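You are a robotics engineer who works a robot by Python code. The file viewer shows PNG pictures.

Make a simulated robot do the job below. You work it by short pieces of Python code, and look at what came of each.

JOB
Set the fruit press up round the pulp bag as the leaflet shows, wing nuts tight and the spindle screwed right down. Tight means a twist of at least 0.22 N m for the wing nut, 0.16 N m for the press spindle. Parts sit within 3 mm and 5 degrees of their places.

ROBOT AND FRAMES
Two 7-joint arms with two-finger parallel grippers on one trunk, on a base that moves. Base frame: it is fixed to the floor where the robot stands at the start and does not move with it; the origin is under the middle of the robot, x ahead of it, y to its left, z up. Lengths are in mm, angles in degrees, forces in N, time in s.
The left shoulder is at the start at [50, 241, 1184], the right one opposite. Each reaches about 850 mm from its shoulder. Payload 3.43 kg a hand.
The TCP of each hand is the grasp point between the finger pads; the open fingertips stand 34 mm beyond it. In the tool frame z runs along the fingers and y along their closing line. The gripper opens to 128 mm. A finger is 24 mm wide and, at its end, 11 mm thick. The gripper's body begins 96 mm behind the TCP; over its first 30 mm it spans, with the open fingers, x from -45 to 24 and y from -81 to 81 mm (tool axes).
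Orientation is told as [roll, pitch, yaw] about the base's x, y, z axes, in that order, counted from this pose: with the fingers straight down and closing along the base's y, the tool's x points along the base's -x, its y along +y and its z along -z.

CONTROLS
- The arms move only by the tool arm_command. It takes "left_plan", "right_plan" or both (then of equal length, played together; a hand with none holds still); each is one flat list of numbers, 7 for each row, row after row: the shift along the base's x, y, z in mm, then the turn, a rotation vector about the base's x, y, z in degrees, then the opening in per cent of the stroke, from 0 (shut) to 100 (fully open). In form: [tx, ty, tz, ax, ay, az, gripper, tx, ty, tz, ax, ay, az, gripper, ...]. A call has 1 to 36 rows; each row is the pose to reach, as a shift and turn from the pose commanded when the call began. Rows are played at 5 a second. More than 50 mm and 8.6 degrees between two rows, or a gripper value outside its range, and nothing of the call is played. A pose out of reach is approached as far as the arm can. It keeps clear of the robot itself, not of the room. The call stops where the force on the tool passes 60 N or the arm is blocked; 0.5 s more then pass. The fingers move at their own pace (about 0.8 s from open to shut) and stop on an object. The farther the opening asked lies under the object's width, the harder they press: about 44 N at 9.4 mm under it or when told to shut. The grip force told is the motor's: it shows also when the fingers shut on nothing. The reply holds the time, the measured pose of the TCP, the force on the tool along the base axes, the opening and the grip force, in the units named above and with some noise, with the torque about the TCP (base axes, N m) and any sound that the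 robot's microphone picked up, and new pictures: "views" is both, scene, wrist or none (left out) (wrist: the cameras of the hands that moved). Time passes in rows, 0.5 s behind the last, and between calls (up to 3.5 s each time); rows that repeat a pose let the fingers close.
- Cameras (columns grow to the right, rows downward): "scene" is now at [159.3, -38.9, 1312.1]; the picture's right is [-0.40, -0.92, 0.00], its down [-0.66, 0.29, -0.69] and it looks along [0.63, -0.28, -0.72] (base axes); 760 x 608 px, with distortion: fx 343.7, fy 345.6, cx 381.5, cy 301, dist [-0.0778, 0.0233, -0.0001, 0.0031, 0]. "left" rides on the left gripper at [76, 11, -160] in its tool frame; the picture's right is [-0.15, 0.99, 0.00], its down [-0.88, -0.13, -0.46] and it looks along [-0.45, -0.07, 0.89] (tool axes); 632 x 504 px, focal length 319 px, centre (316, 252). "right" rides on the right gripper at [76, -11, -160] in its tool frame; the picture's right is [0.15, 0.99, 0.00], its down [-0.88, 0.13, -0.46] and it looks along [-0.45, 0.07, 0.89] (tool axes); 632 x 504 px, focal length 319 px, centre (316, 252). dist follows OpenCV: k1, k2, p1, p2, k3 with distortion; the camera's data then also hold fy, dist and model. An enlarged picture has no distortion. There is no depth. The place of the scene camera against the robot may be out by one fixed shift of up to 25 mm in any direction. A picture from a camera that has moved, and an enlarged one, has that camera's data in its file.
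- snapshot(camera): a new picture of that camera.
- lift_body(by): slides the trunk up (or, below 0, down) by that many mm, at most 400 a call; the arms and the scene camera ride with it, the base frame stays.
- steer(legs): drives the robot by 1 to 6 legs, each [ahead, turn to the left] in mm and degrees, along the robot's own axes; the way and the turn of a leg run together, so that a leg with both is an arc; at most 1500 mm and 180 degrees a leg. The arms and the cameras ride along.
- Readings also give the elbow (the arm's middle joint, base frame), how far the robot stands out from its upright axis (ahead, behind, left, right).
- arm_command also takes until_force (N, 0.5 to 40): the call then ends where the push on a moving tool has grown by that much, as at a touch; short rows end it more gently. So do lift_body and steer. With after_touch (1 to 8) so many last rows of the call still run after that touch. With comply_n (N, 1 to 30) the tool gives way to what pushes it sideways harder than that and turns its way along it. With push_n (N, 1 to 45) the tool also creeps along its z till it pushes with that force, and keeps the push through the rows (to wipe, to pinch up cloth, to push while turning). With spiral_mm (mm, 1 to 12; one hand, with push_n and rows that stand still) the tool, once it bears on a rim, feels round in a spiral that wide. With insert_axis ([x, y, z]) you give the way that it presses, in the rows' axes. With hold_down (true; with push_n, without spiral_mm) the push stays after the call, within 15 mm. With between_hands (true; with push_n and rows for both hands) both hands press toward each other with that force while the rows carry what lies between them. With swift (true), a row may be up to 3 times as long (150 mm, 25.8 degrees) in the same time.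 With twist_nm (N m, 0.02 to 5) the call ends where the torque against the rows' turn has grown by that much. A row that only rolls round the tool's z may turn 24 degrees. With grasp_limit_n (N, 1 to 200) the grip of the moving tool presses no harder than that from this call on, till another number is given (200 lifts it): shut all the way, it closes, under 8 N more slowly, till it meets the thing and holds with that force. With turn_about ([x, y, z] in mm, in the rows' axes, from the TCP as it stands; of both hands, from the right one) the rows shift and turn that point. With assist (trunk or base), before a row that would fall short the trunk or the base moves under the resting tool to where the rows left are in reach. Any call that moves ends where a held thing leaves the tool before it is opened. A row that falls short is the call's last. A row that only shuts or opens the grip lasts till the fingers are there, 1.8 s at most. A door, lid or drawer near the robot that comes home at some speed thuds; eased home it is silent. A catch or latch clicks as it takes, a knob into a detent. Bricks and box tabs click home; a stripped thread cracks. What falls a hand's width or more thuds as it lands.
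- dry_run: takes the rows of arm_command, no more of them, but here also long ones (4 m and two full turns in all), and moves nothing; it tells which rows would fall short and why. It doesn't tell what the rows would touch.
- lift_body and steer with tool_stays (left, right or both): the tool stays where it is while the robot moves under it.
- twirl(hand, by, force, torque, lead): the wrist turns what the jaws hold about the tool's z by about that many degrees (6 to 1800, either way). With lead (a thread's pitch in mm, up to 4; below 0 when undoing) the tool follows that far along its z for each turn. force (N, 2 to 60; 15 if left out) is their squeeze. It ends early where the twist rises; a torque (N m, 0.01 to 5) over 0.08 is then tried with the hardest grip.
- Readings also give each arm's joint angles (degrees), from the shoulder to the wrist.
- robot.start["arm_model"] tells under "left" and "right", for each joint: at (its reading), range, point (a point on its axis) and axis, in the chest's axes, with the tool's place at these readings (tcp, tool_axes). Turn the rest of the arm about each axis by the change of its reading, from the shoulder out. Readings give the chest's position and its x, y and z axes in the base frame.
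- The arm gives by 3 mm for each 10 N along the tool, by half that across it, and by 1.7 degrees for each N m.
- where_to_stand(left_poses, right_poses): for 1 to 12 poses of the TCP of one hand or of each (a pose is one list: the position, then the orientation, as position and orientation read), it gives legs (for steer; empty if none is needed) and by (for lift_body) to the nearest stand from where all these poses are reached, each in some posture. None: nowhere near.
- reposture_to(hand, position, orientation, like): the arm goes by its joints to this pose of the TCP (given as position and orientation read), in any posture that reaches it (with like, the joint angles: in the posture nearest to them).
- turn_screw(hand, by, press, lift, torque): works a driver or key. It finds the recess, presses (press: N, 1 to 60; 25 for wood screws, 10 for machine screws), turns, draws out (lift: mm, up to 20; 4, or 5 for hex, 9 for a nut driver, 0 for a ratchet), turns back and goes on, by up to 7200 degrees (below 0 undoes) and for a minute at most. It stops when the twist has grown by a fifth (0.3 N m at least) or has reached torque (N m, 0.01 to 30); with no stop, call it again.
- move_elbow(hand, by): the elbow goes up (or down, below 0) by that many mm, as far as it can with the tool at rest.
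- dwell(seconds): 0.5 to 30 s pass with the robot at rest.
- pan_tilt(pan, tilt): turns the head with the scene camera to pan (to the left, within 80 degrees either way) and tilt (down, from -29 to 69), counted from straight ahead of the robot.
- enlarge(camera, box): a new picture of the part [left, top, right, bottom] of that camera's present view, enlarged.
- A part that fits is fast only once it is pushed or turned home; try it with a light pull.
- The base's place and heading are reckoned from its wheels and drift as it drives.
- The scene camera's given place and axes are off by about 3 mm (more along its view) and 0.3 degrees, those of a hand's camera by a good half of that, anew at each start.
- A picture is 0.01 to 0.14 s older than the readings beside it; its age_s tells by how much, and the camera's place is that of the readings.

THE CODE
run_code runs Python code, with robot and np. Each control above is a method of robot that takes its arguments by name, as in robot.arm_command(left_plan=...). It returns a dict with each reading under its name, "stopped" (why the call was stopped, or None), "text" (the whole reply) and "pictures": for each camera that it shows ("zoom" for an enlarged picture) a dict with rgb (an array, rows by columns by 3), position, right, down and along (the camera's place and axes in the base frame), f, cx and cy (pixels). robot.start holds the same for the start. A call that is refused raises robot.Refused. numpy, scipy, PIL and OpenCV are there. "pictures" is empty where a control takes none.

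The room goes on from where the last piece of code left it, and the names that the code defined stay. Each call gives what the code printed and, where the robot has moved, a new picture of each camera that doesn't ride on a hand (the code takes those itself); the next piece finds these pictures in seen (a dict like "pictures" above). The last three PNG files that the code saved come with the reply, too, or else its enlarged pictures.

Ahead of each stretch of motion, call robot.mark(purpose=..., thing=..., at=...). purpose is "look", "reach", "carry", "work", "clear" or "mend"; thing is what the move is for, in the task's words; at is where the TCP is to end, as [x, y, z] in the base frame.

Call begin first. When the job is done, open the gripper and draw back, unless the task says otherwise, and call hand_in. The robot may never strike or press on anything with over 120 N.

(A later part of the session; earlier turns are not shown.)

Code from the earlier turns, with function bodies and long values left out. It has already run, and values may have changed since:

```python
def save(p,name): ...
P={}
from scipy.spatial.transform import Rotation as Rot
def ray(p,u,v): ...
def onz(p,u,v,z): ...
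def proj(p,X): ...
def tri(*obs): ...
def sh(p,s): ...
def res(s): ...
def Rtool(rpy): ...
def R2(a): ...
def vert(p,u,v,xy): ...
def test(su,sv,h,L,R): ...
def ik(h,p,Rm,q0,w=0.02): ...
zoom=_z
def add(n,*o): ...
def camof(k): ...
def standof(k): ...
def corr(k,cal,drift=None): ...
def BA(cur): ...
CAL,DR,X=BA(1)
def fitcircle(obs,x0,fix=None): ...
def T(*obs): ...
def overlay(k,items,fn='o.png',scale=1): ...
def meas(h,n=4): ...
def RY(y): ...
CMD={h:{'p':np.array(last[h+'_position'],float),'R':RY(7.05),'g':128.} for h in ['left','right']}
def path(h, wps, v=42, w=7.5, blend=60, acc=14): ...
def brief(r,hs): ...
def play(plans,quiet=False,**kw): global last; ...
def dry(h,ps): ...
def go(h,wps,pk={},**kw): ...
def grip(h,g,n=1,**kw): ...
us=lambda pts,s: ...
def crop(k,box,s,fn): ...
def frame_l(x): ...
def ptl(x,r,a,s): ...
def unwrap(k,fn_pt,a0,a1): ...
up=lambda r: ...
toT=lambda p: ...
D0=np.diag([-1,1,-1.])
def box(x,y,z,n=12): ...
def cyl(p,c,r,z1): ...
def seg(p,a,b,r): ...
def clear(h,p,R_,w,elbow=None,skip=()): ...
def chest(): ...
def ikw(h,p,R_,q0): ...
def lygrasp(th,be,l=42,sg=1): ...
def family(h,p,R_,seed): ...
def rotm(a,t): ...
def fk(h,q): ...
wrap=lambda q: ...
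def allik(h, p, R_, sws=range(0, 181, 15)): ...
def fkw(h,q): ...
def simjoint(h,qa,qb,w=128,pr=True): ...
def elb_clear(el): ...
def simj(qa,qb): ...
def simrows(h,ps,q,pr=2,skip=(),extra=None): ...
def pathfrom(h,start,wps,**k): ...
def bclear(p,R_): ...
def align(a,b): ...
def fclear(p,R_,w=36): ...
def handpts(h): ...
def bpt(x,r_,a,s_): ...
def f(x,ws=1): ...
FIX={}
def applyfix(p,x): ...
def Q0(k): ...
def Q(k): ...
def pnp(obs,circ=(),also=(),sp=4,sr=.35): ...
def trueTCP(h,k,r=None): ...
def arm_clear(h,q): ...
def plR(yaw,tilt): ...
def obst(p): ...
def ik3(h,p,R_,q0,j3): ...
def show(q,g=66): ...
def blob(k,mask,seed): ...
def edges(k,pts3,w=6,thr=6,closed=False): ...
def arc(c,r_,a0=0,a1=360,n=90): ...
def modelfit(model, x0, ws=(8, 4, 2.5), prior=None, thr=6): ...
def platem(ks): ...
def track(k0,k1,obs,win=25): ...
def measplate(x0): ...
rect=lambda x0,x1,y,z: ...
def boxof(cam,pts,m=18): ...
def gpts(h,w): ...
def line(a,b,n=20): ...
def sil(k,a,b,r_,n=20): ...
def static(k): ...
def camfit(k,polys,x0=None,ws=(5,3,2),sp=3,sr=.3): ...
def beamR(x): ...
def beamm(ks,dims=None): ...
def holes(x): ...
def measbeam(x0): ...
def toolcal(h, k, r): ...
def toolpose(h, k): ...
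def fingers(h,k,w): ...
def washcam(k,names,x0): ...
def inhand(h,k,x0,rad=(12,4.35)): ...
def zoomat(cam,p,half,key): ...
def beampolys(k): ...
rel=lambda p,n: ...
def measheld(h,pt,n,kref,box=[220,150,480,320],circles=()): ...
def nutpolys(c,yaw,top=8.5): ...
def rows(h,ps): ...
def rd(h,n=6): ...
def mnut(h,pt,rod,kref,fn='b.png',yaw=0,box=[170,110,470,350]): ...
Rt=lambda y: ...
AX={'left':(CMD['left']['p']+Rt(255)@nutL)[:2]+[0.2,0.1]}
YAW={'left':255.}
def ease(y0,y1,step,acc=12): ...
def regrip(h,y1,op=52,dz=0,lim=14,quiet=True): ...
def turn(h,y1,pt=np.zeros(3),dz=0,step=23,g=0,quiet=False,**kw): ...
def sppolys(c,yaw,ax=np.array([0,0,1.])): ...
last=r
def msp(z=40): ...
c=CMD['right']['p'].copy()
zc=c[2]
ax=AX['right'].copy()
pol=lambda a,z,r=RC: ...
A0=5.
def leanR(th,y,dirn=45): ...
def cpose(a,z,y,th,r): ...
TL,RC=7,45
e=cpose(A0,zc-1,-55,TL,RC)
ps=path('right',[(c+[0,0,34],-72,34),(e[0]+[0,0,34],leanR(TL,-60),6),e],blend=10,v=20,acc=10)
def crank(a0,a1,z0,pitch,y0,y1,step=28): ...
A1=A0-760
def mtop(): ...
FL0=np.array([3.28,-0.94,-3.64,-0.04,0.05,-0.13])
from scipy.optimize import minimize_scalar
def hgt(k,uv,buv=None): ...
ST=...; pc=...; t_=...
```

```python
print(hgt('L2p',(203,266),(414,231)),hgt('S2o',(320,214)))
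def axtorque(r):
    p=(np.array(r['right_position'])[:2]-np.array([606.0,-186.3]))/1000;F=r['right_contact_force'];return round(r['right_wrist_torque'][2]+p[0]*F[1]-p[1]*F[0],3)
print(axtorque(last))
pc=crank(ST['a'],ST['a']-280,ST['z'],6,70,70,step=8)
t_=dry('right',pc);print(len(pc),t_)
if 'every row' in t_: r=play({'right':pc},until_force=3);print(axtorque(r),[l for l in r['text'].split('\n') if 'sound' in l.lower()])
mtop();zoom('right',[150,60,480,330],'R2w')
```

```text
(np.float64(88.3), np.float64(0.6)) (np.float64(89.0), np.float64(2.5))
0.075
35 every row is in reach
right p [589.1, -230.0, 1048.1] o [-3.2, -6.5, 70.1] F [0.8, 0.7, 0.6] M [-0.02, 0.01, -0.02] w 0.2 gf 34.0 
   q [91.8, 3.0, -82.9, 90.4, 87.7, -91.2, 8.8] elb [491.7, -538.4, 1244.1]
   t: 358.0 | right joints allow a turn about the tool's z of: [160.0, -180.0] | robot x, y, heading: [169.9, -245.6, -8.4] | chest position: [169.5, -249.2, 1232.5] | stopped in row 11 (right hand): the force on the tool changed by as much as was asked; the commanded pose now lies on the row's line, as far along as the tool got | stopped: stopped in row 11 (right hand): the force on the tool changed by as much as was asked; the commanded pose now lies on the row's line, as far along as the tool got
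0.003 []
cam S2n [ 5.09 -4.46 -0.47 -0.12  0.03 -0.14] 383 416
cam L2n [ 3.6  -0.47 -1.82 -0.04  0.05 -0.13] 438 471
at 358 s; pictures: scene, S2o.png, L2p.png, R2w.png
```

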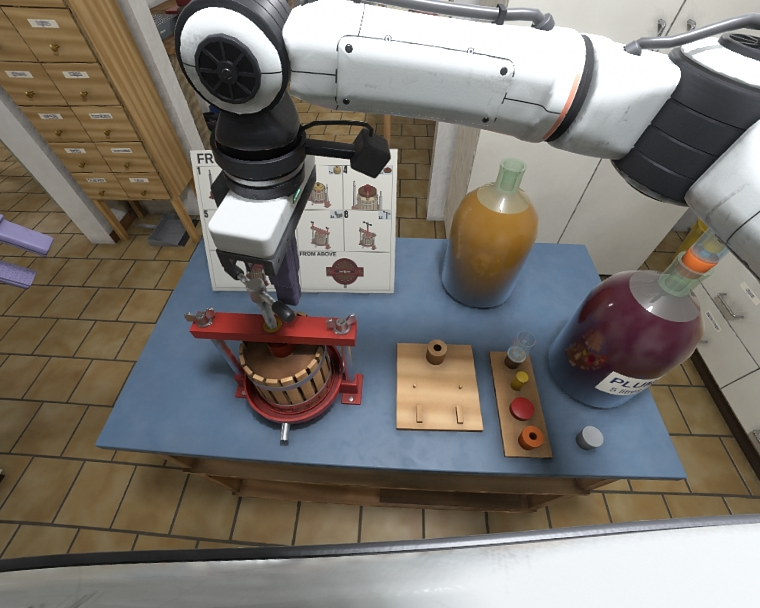

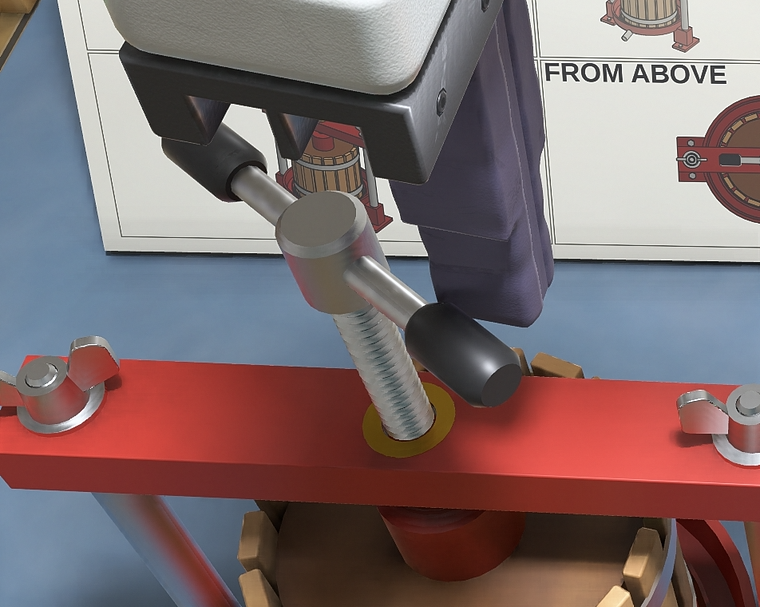

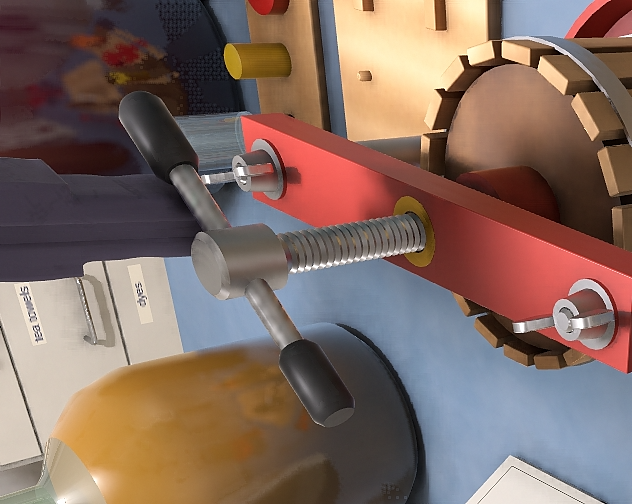

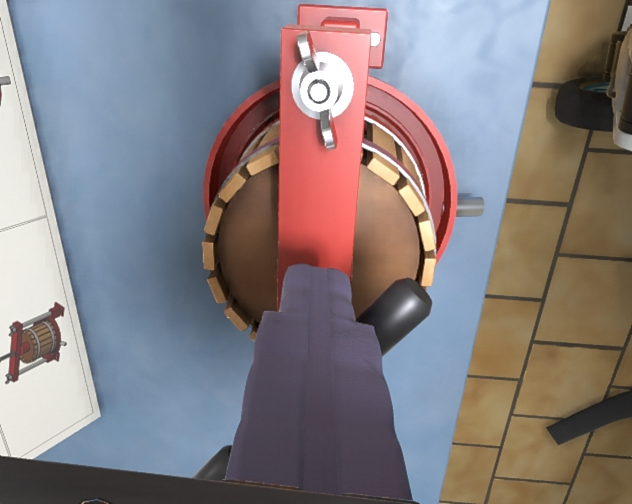

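```python
def crankstate(a_ref,z_ref):
    R_=leanR(TL,70);p=CMD['right']['p']+R_.as_matrix()@D0@[0,0,25];a=np.degrees(np.arctan2(*(p[:2]-ax)[::-1]));a=a_ref-((a_ref-a)%360);CMD['right']['R']=R_
    return dict(a=a,z=z_ref-6*(a_ref-a)/360,y=70)
ST=crankstate(ST['a'],ST['z']);print(ST)
pc=crank(ST['a'],ST['a']-280,ST['z'],6,70,70,step=8)
t_=dry('right',pc);print(len(pc),t_)
if 'every row' in t_: r=play({'right':pc},until_force=5.5);print(axtorque(r),[l for l in r['text'].split('\n') if 'sound' in l.lower()])
ST=crankstate(ST['a'],ST['z']);print(ST)
mtop();zoom('right',[150,60,480,330],'R2w')
```

```text
{'a': np.float64(-1548.6619335508833), 'z': np.float64(1050.7689677741519), 'y': 70}
35 every row is in reach
right p [583.2, -227.0, 1053.4] o [-3.3, -6.5, 70.1] F [0.4, 0.1, 0.6] M [0.01, -0.01, 0.01] w 0.2 gf 34.4 
   q [92.1, 2.8, -82.4, 91.3, 88.0, -91.8, 9.9] elb [490.3, -537.7, 1245.3]
   t: 359.3 | right joints allow a turn about the tool's z of: [160.0, -180.0] | robot x, y, heading: [169.9, -245.5, -8.4] | chest position: [169.5, -249.1, 1232.5] | stopped in row 3 (right hand): the force on the tool changed by as much as was asked; the commanded pose now lies on the row's line, as far along as the tool got | stopped: stopped in row 3 (right hand): the force on the tool changed by as much as was asked; the commanded pose now lies on the row's line, as far along as the tool got
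0.024 []
{'a': np.float64(-1556.972476818493), 'z': np.float64(1050.6304587196917), 'y': 70}
cam S2n [ 5.07 -4.46 -0.42 -0.12  0.03 -0.14] 372 403
cam L2n [ 3.42 -0.63 -1.52 -0.04  0.05 -0.13] 430 464
at 359 s; pictures: scene, S2o.png, L2p.png, R2w.png
```

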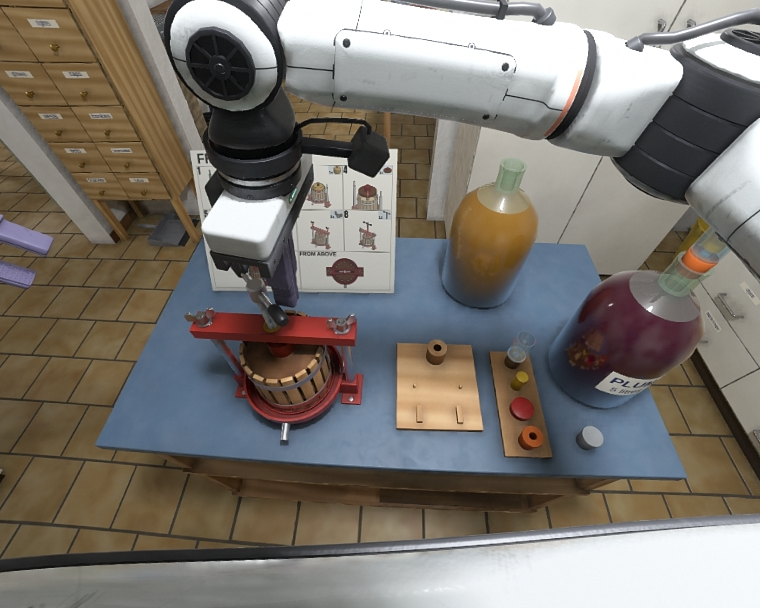

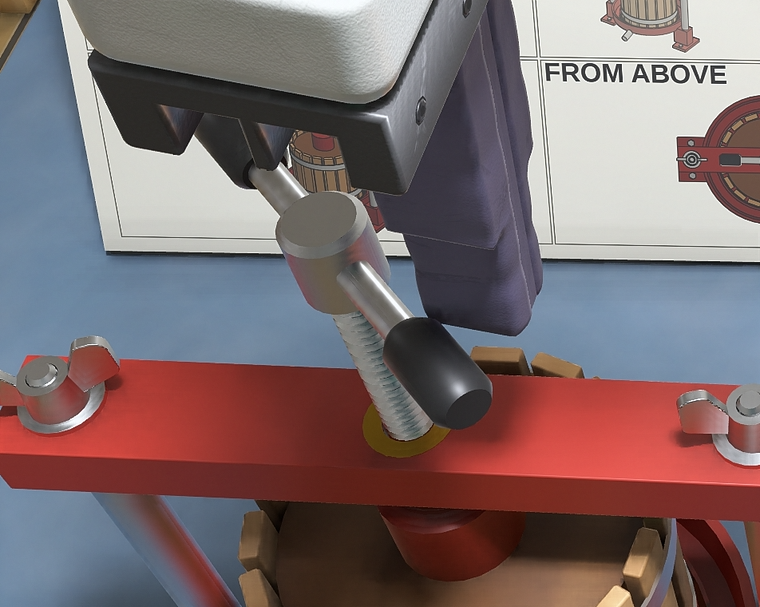

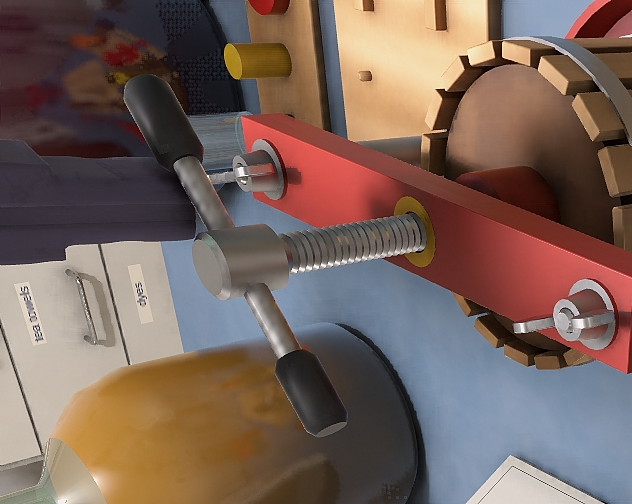

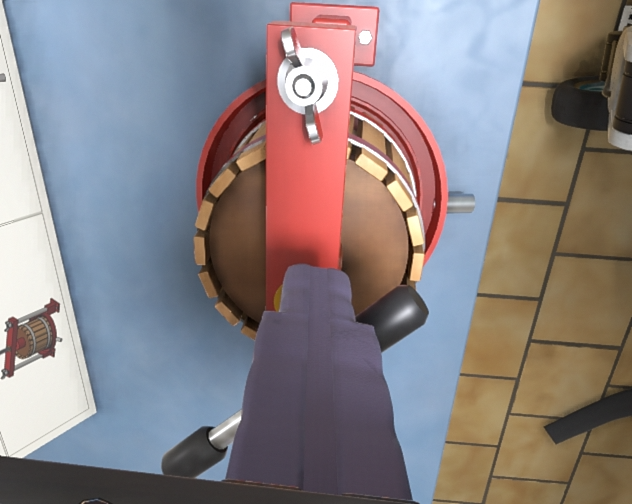

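```python
zt=hgt('S2o',(321,219))[0];ke=onz(Q('S2o'),468,407,947+zt-10.5)-X['bush'];ang=np.degrees(np.arctan2(ke[1],ke[0]))%180
ke2=onz(Q('L2p'),329,424,947+zt-10.5)-X['bush'];print(zt,ke,ang,ke2,np.degrees(np.arctan2(ke2[1],ke2[0])))
YB=float(ang)+0.3
CMD['right']['p'][2]-=1.5
c=CMD['right']['p'].copy();zg=1076.3-(112.3-zt)
tg=np.r_[ax,zg]
back=cpose(ST['a']+4,c[2]+36,70,TL,RC)
ps=path('right',[(back[0],leanR(4,62),12),(tg+[0,0,36],YB+3,38),(tg,YB,38)],blend=10,v=18,acc=8)
for p,R_,g in ps: print((p-tg).round(0),R_.as_euler('xyz',degrees=True).round(0),round(g))
t_=dry('right',ps);print(t_)
if 'every row' in t_ and 20<ang<40:
    robot.mark(purpose='work',thing='press spindle',at=[float(x) for x in tg])
    play({'right':ps});YAW['right']=YB
    zoom('right',[170,80,470,320],'R2t')
```

```text
87.3 [-56.43 -31.49  76.81] 29.16201617658774 [53.5  33.89 76.81] 32.34933858139271
[-22. -43.   6.] [-3. -6. 69.] 2
[-21. -43.  19.] [-2. -5. 66.] 6
[-19. -41.  34.] [-1. -4. 61.] 13
[-15. -32.  36.] [-1. -3. 54.] 19
[-10. -22.  36.] [-0. -2. 47.] 25
[ -5. -11.  36.] [-0. -1. 40.] 31
[-1. -3. 34.] [-0. -0. 33.] 38
[ 0.  0. 18.] [ 0.  0. 31.] 38
[0. 0. 5.] [ 0.  0. 30.] 38
[0. 0. 0.] [ 0.  0. 29.] 38
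every row is in reach
right p [605.8, -181.5, 1055.1] o [-0.5, -0.1, 29.2] F [-0.1, 1.3, 0.2] M [0.0, -0.03, 0.0] w 37.9 gf 0.0 
   q [94.3, -11.7, -84.1, 68.1, 91.7, -96.4, 42.3] elb [493.5, -455.6, 1258.7]
   t: 361.8 | right joints allow a turn about the tool's z of: [130.0, -210.0] | robot x, y, heading: [170.0, -245.6, -8.4] | chest position: [169.5, -249.2, 1232.5] | stopped: None
at 362 s; pictures: scene, R2t.png
```

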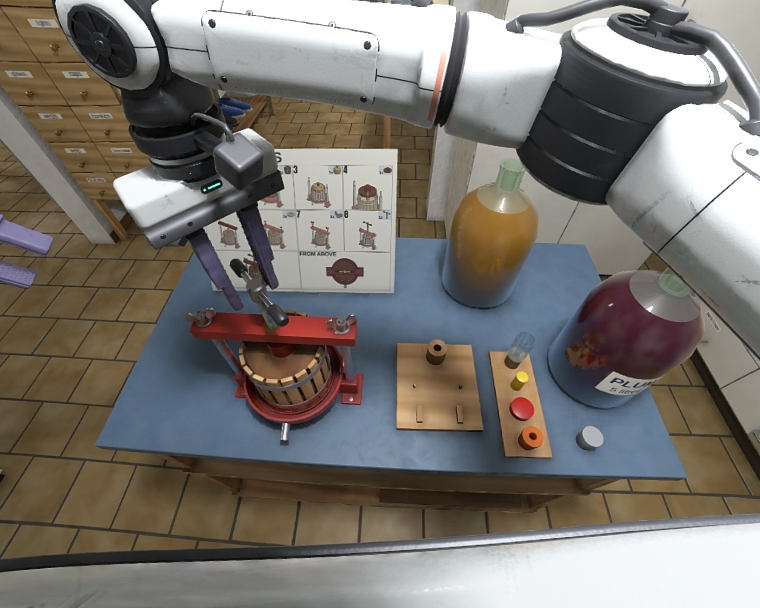

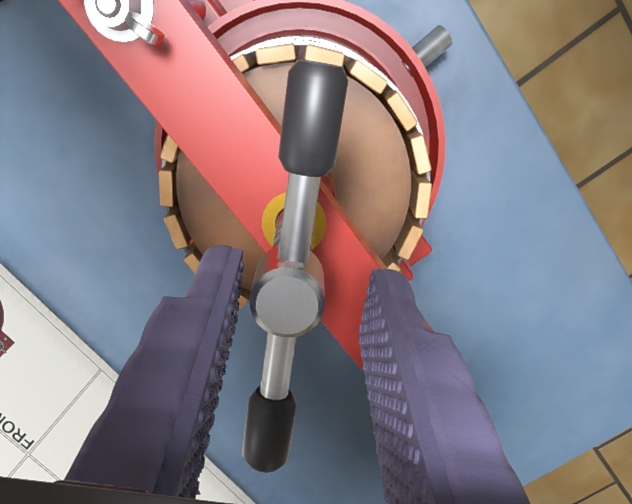

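```python
FIX['R2t']=FIX['R2w']
camfit('R2t',beampolys('R2t'),np.array([3.5,-4,-1,.09,.07,.2]),ws=(14,7,3,2),sp=4,sr=.08)
t,Rm=toolpose('right','R2t');hp=onz(Q('R2t'),287,302,947+87.3);print(t-X['bush'],hp-X['bush'],Rot.from_matrix(Rm@D0).as_euler('xyz',degrees=True))
d=hp+[0,0,14.3]-t;print(d)
CMD['right']['p']=tg-d*[.9,.9,1];CMD['right']['R']=RY([-0.4,-0.1,YB])
if np.linalg.norm(d)<10:
    c=CMD['right']['p'].copy()
    play({'right':[(c+(tg-c)*s,RY(YB+1),g) for s,g in ((.6,34),(1,30))]});YAW['right']=YB+1
    zoom('right',[170,80,470,320],'R2u')
```

```text
cam R2t [ 2.98 -1.71 -1.21  0.08  0.05  0.21] 240 263
[  0.27   5.26 106.34] [-0.54 -0.7  87.31] [-0.14 -0.12 29.12]
[-0.8  -5.96 -4.73]
right p [603.4, -187.9, 1048.7] o [0.4, -0.2, 30.2] F [0.1, 0.1, -0.8] M [0.02, 0.04, -0.02] w 30.8 gf 0.1 
   q [93.4, -10.1, -84.1, 70.1, 91.5, -95.8, 41.7] elb [493.3, -465.6, 1251.5]
   t: 362.6 | right joints allow a turn about the tool's z of: [130.0, -210.0] | robot x, y, heading: [170.0, -245.5, -8.4] | chest position: [169.5, -249.2, 1232.5] | stopped: None
at 363 s; pictures: scene, R2u.png
```

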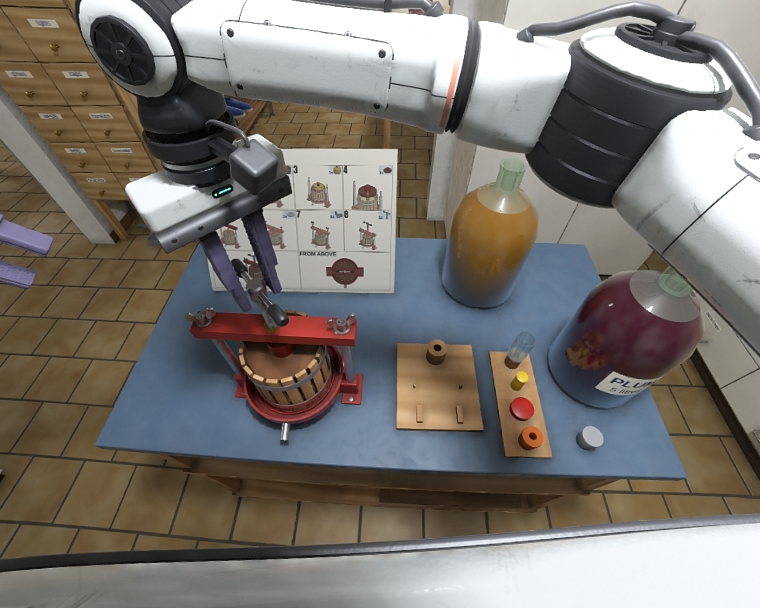

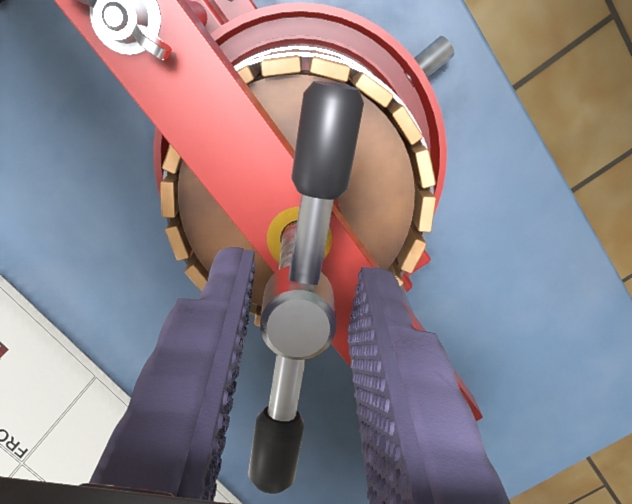

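```python
tg=tg+[0.9,-0.2,0];AX['right']=tg[:2].copy()
play({'right':[(tg,RY(YB+1),26),(tg,RY(YB+1),0)]},grasp_limit_n=200)
if np.linalg.norm(last['right_contact_force'])<10:
    r=turn('right',YAW['right']-90,dz=-1.5,step=2.6,twist_nm=0.28)
    print([l for l in r['text'].split('\n') if 'sound' in l.lower()],YAW)
zoom('right',[170,80,470,320],'R2u')
```

```text
right p [605.0, -188.1, 1048.2] o [0.4, -0.2, 30.2] F [0.2, -0.4, 0.1] M [-0.04, -0.02, 0.02] w 21.0 gf 43.8 
   q [93.4, -10.1, -84.1, 69.9, 91.5, -95.9, 41.4] elb [493.3, -465.6, 1251.5]
   t: 363.6 | right joints allow a turn about the tool's z of: [130.0, -210.0] | robot x, y, heading: [170.0, -245.6, -8.4] | chest position: [169.5, -249.2, 1232.5] | stopped: None
right p [605.0, -188.0, 1048.1] o [0.2, -0.1, 24.8] F [-0.9, 0.4, -0.3] M [0.0, 0.01, -0.27] w 21.0 gf 43.7 
   q [93.2, -10.1, -83.9, 69.9, 91.3, -96.0, 47.0] elb [491.1, -464.8, 1250.8]
   t: 364.9 | right joints allow a turn about the tool's z of: [120.0, -210.0] | robot x, y, heading: [170.0, -245.6, -8.4] | chest position: [169.5, -249.1, 1232.5] | stopped in row 3 (right hand): the torque grew by the amount asked; the commanded pose is now the measured one | stopped: stopped in row 3 (right hand): the torque grew by the amount asked; the commanded pose is now the measured one
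[] {'left': 15.3, 'right': 24.8}
at 365 s; pictures: scene, R2u.png
```

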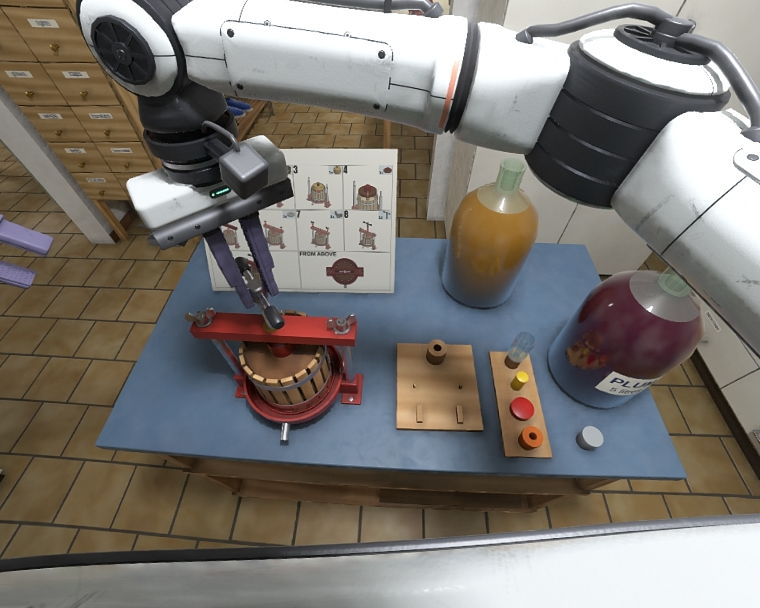

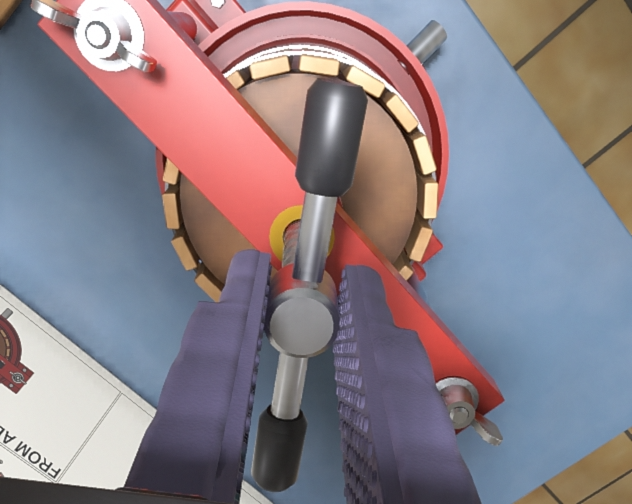

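```python
r=turn('right',YAW['right']-1.8,step=0.9)
print([l for l in r['text'].split('\n') if 'sound' in l.lower()],YAW)
mtop();zoom('right',[170,80,470,320],'R2u')
```

```text
right p [605.0, -188.0, 1048.1] o [0.3, 0.0, 24.4] F [-1.3, 0.5, -9.0] M [0.02, -0.03, 0.28] w 21.0 gf 43.9 
   q [93.2, -10.2, -83.9, 70.0, 91.3, -96.1, 47.4] elb [493.7, -466.5, 1249.1]
   t: 365.7 | right joints allow a turn about the tool's z of: [120.0, -220.0] | robot x, y, heading: [170.0, -245.6, -8.4] | chest position: [170.0, -249.1, 1232.4] | stopped: None
[] {'left': 15.3, 'right': 23.0}
cam S2n [ 5.14 -4.37 -0.42 -0.11  0.03 -0.15] 398 420
cam L2n [ 4.97  6.15 -0.84 -0.04  0.05 -0.13] 357 411
at 366 s; pictures: scene, S2o.png, L2p.png, R2u.png
```

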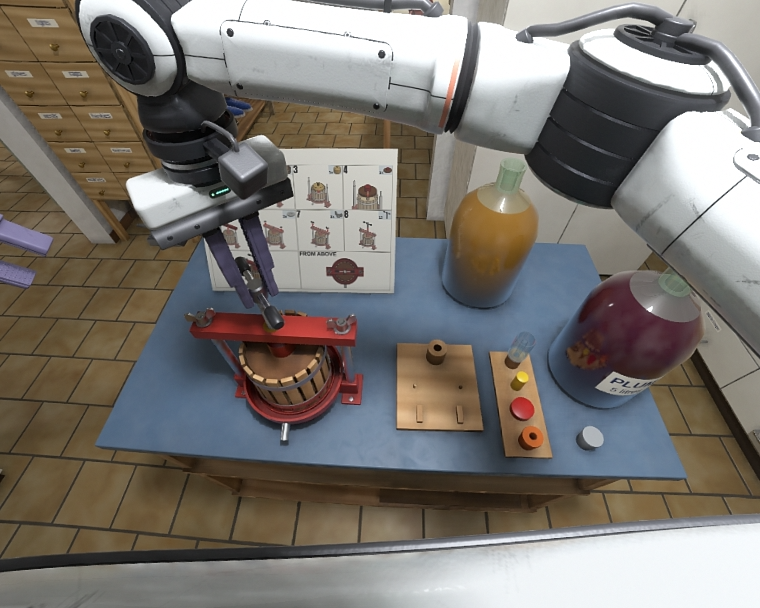

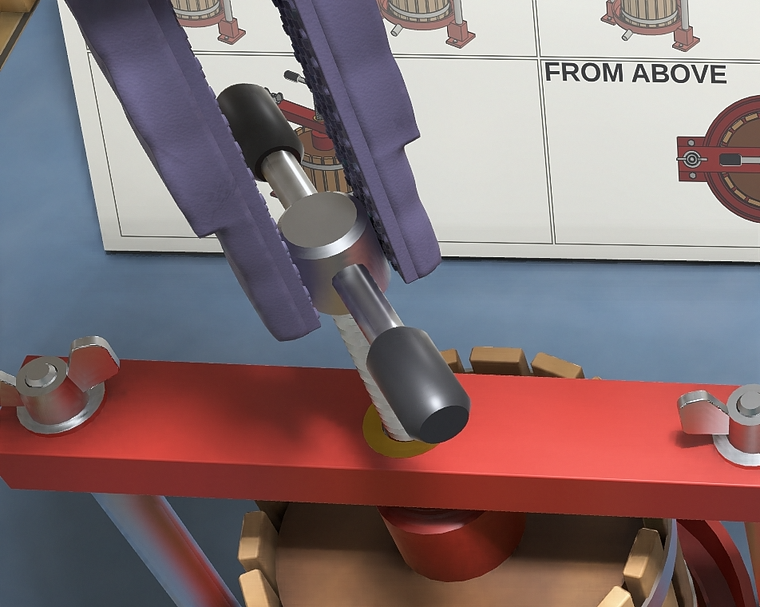

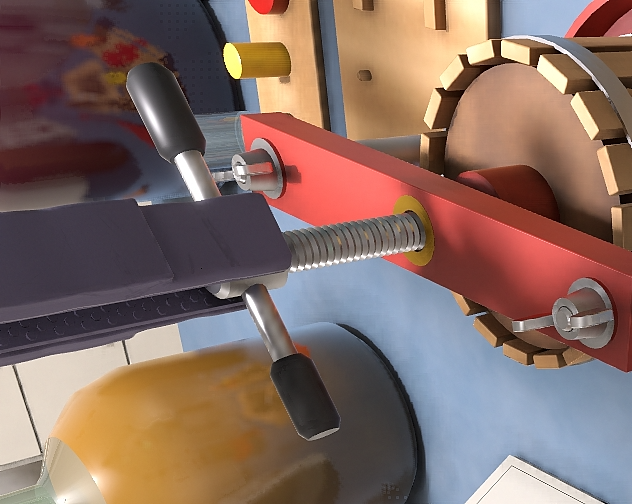

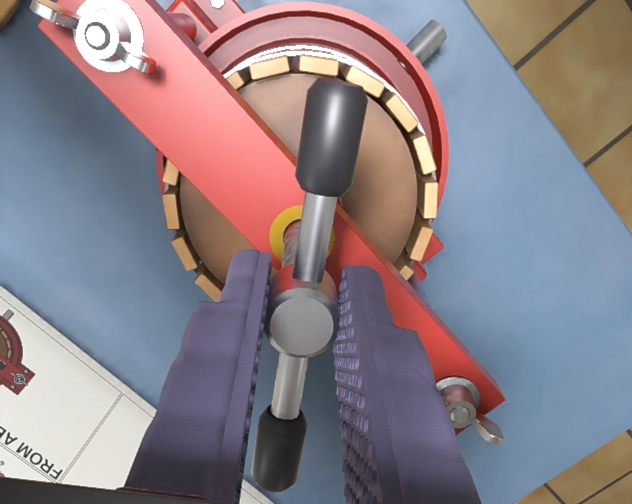

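```python
c=CMD['right']['p'].copy();yr=YAW['right']
CMD['right']['g']=42
pr=[(c,RY(yr),42)]+path('right',[(c+[0,0,75],yr,44),([570,-400,1130],0,56)],blend=30,acc=11)
CMD['right']['g']=0
t_=dry('right',pr);print(t_)
if 'every row' in t_:
    robot.mark(purpose='clear',thing='press spindle',at=[570,-400,1130])
    play({'right':pr})
zoomat('left',X['bush']+[0,0,-20],130,'L2z')
zoomat('scene',X['bush']+[0,0,-40],95,'S2z')
zoom('scene',[185,140,405,300],'S2y')
```

```text
every row is in reach
right p [566.6, -403.9, 1130.1] o [0.5, -0.2, 0.6] F [0.2, 0.2, 0.4] M [-0.02, 0.03, 0.01] w 56.5 gf 0.1 
   q [102.2, 28.9, -80.3, 102.0, 104.0, -102.3, 66.3] elb [435.0, -665.3, 1296.1]
   t: 369.2 | right joints allow a turn about the tool's z of: [110.0, -240.0] | robot x, y, heading: [170.0, -245.6, -8.4] | chest position: [170.8, -249.4, 1231.3] | stopped: None
at 369 s; pictures: scene, L2z.png, S2z.png, S2y.png
```

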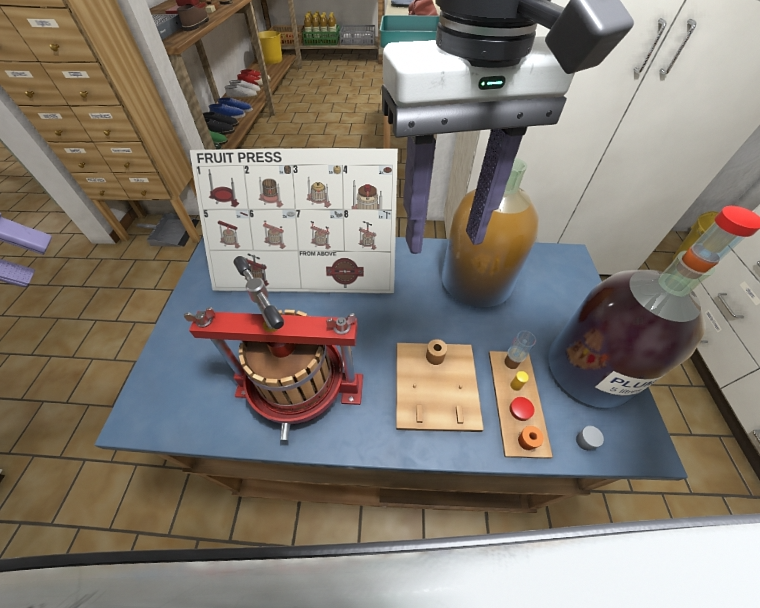

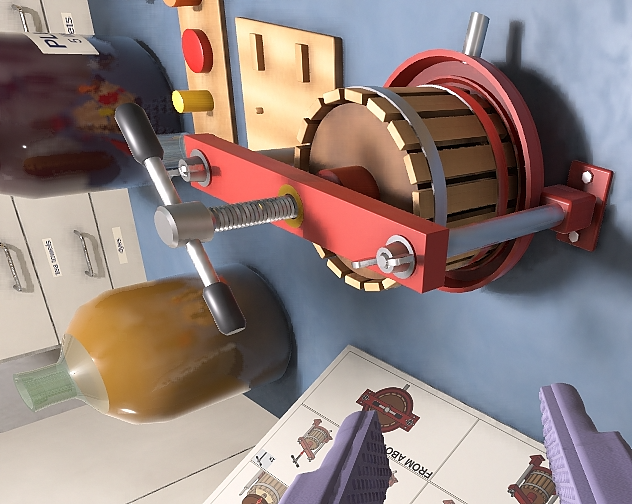

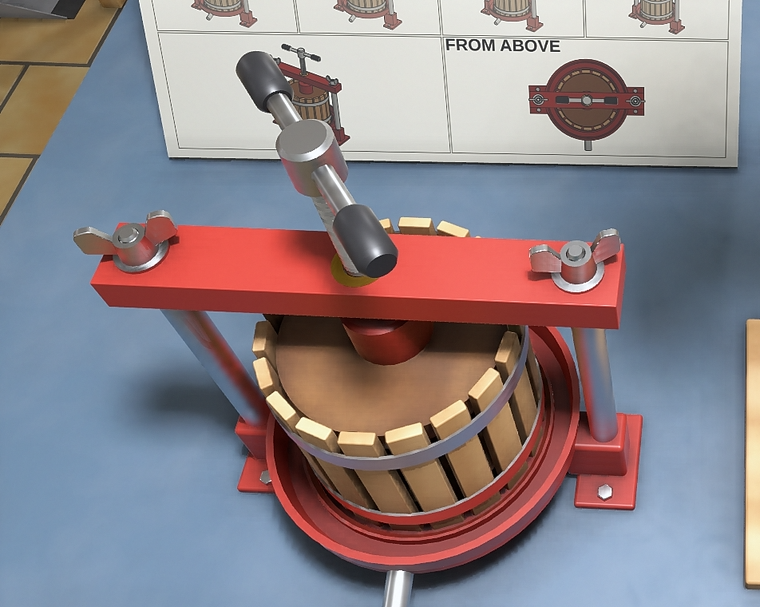

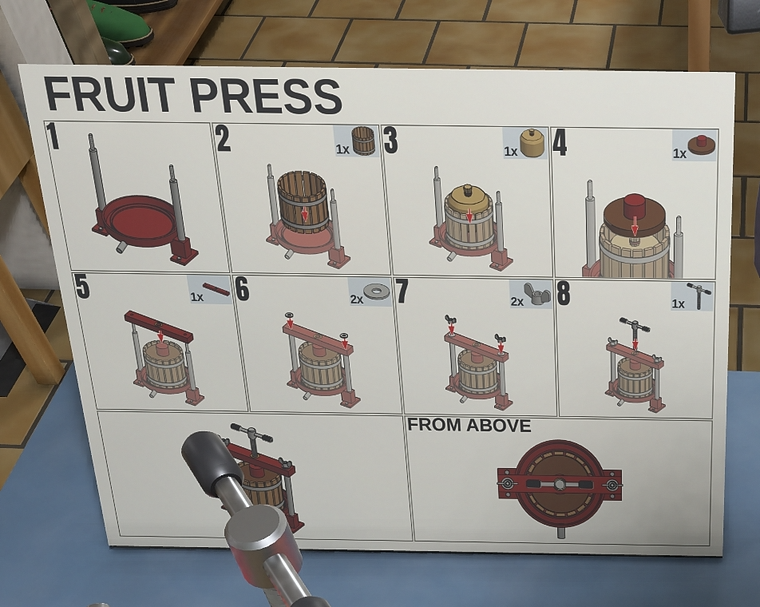

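Request:
hand_in()

```text
Handed in.
```

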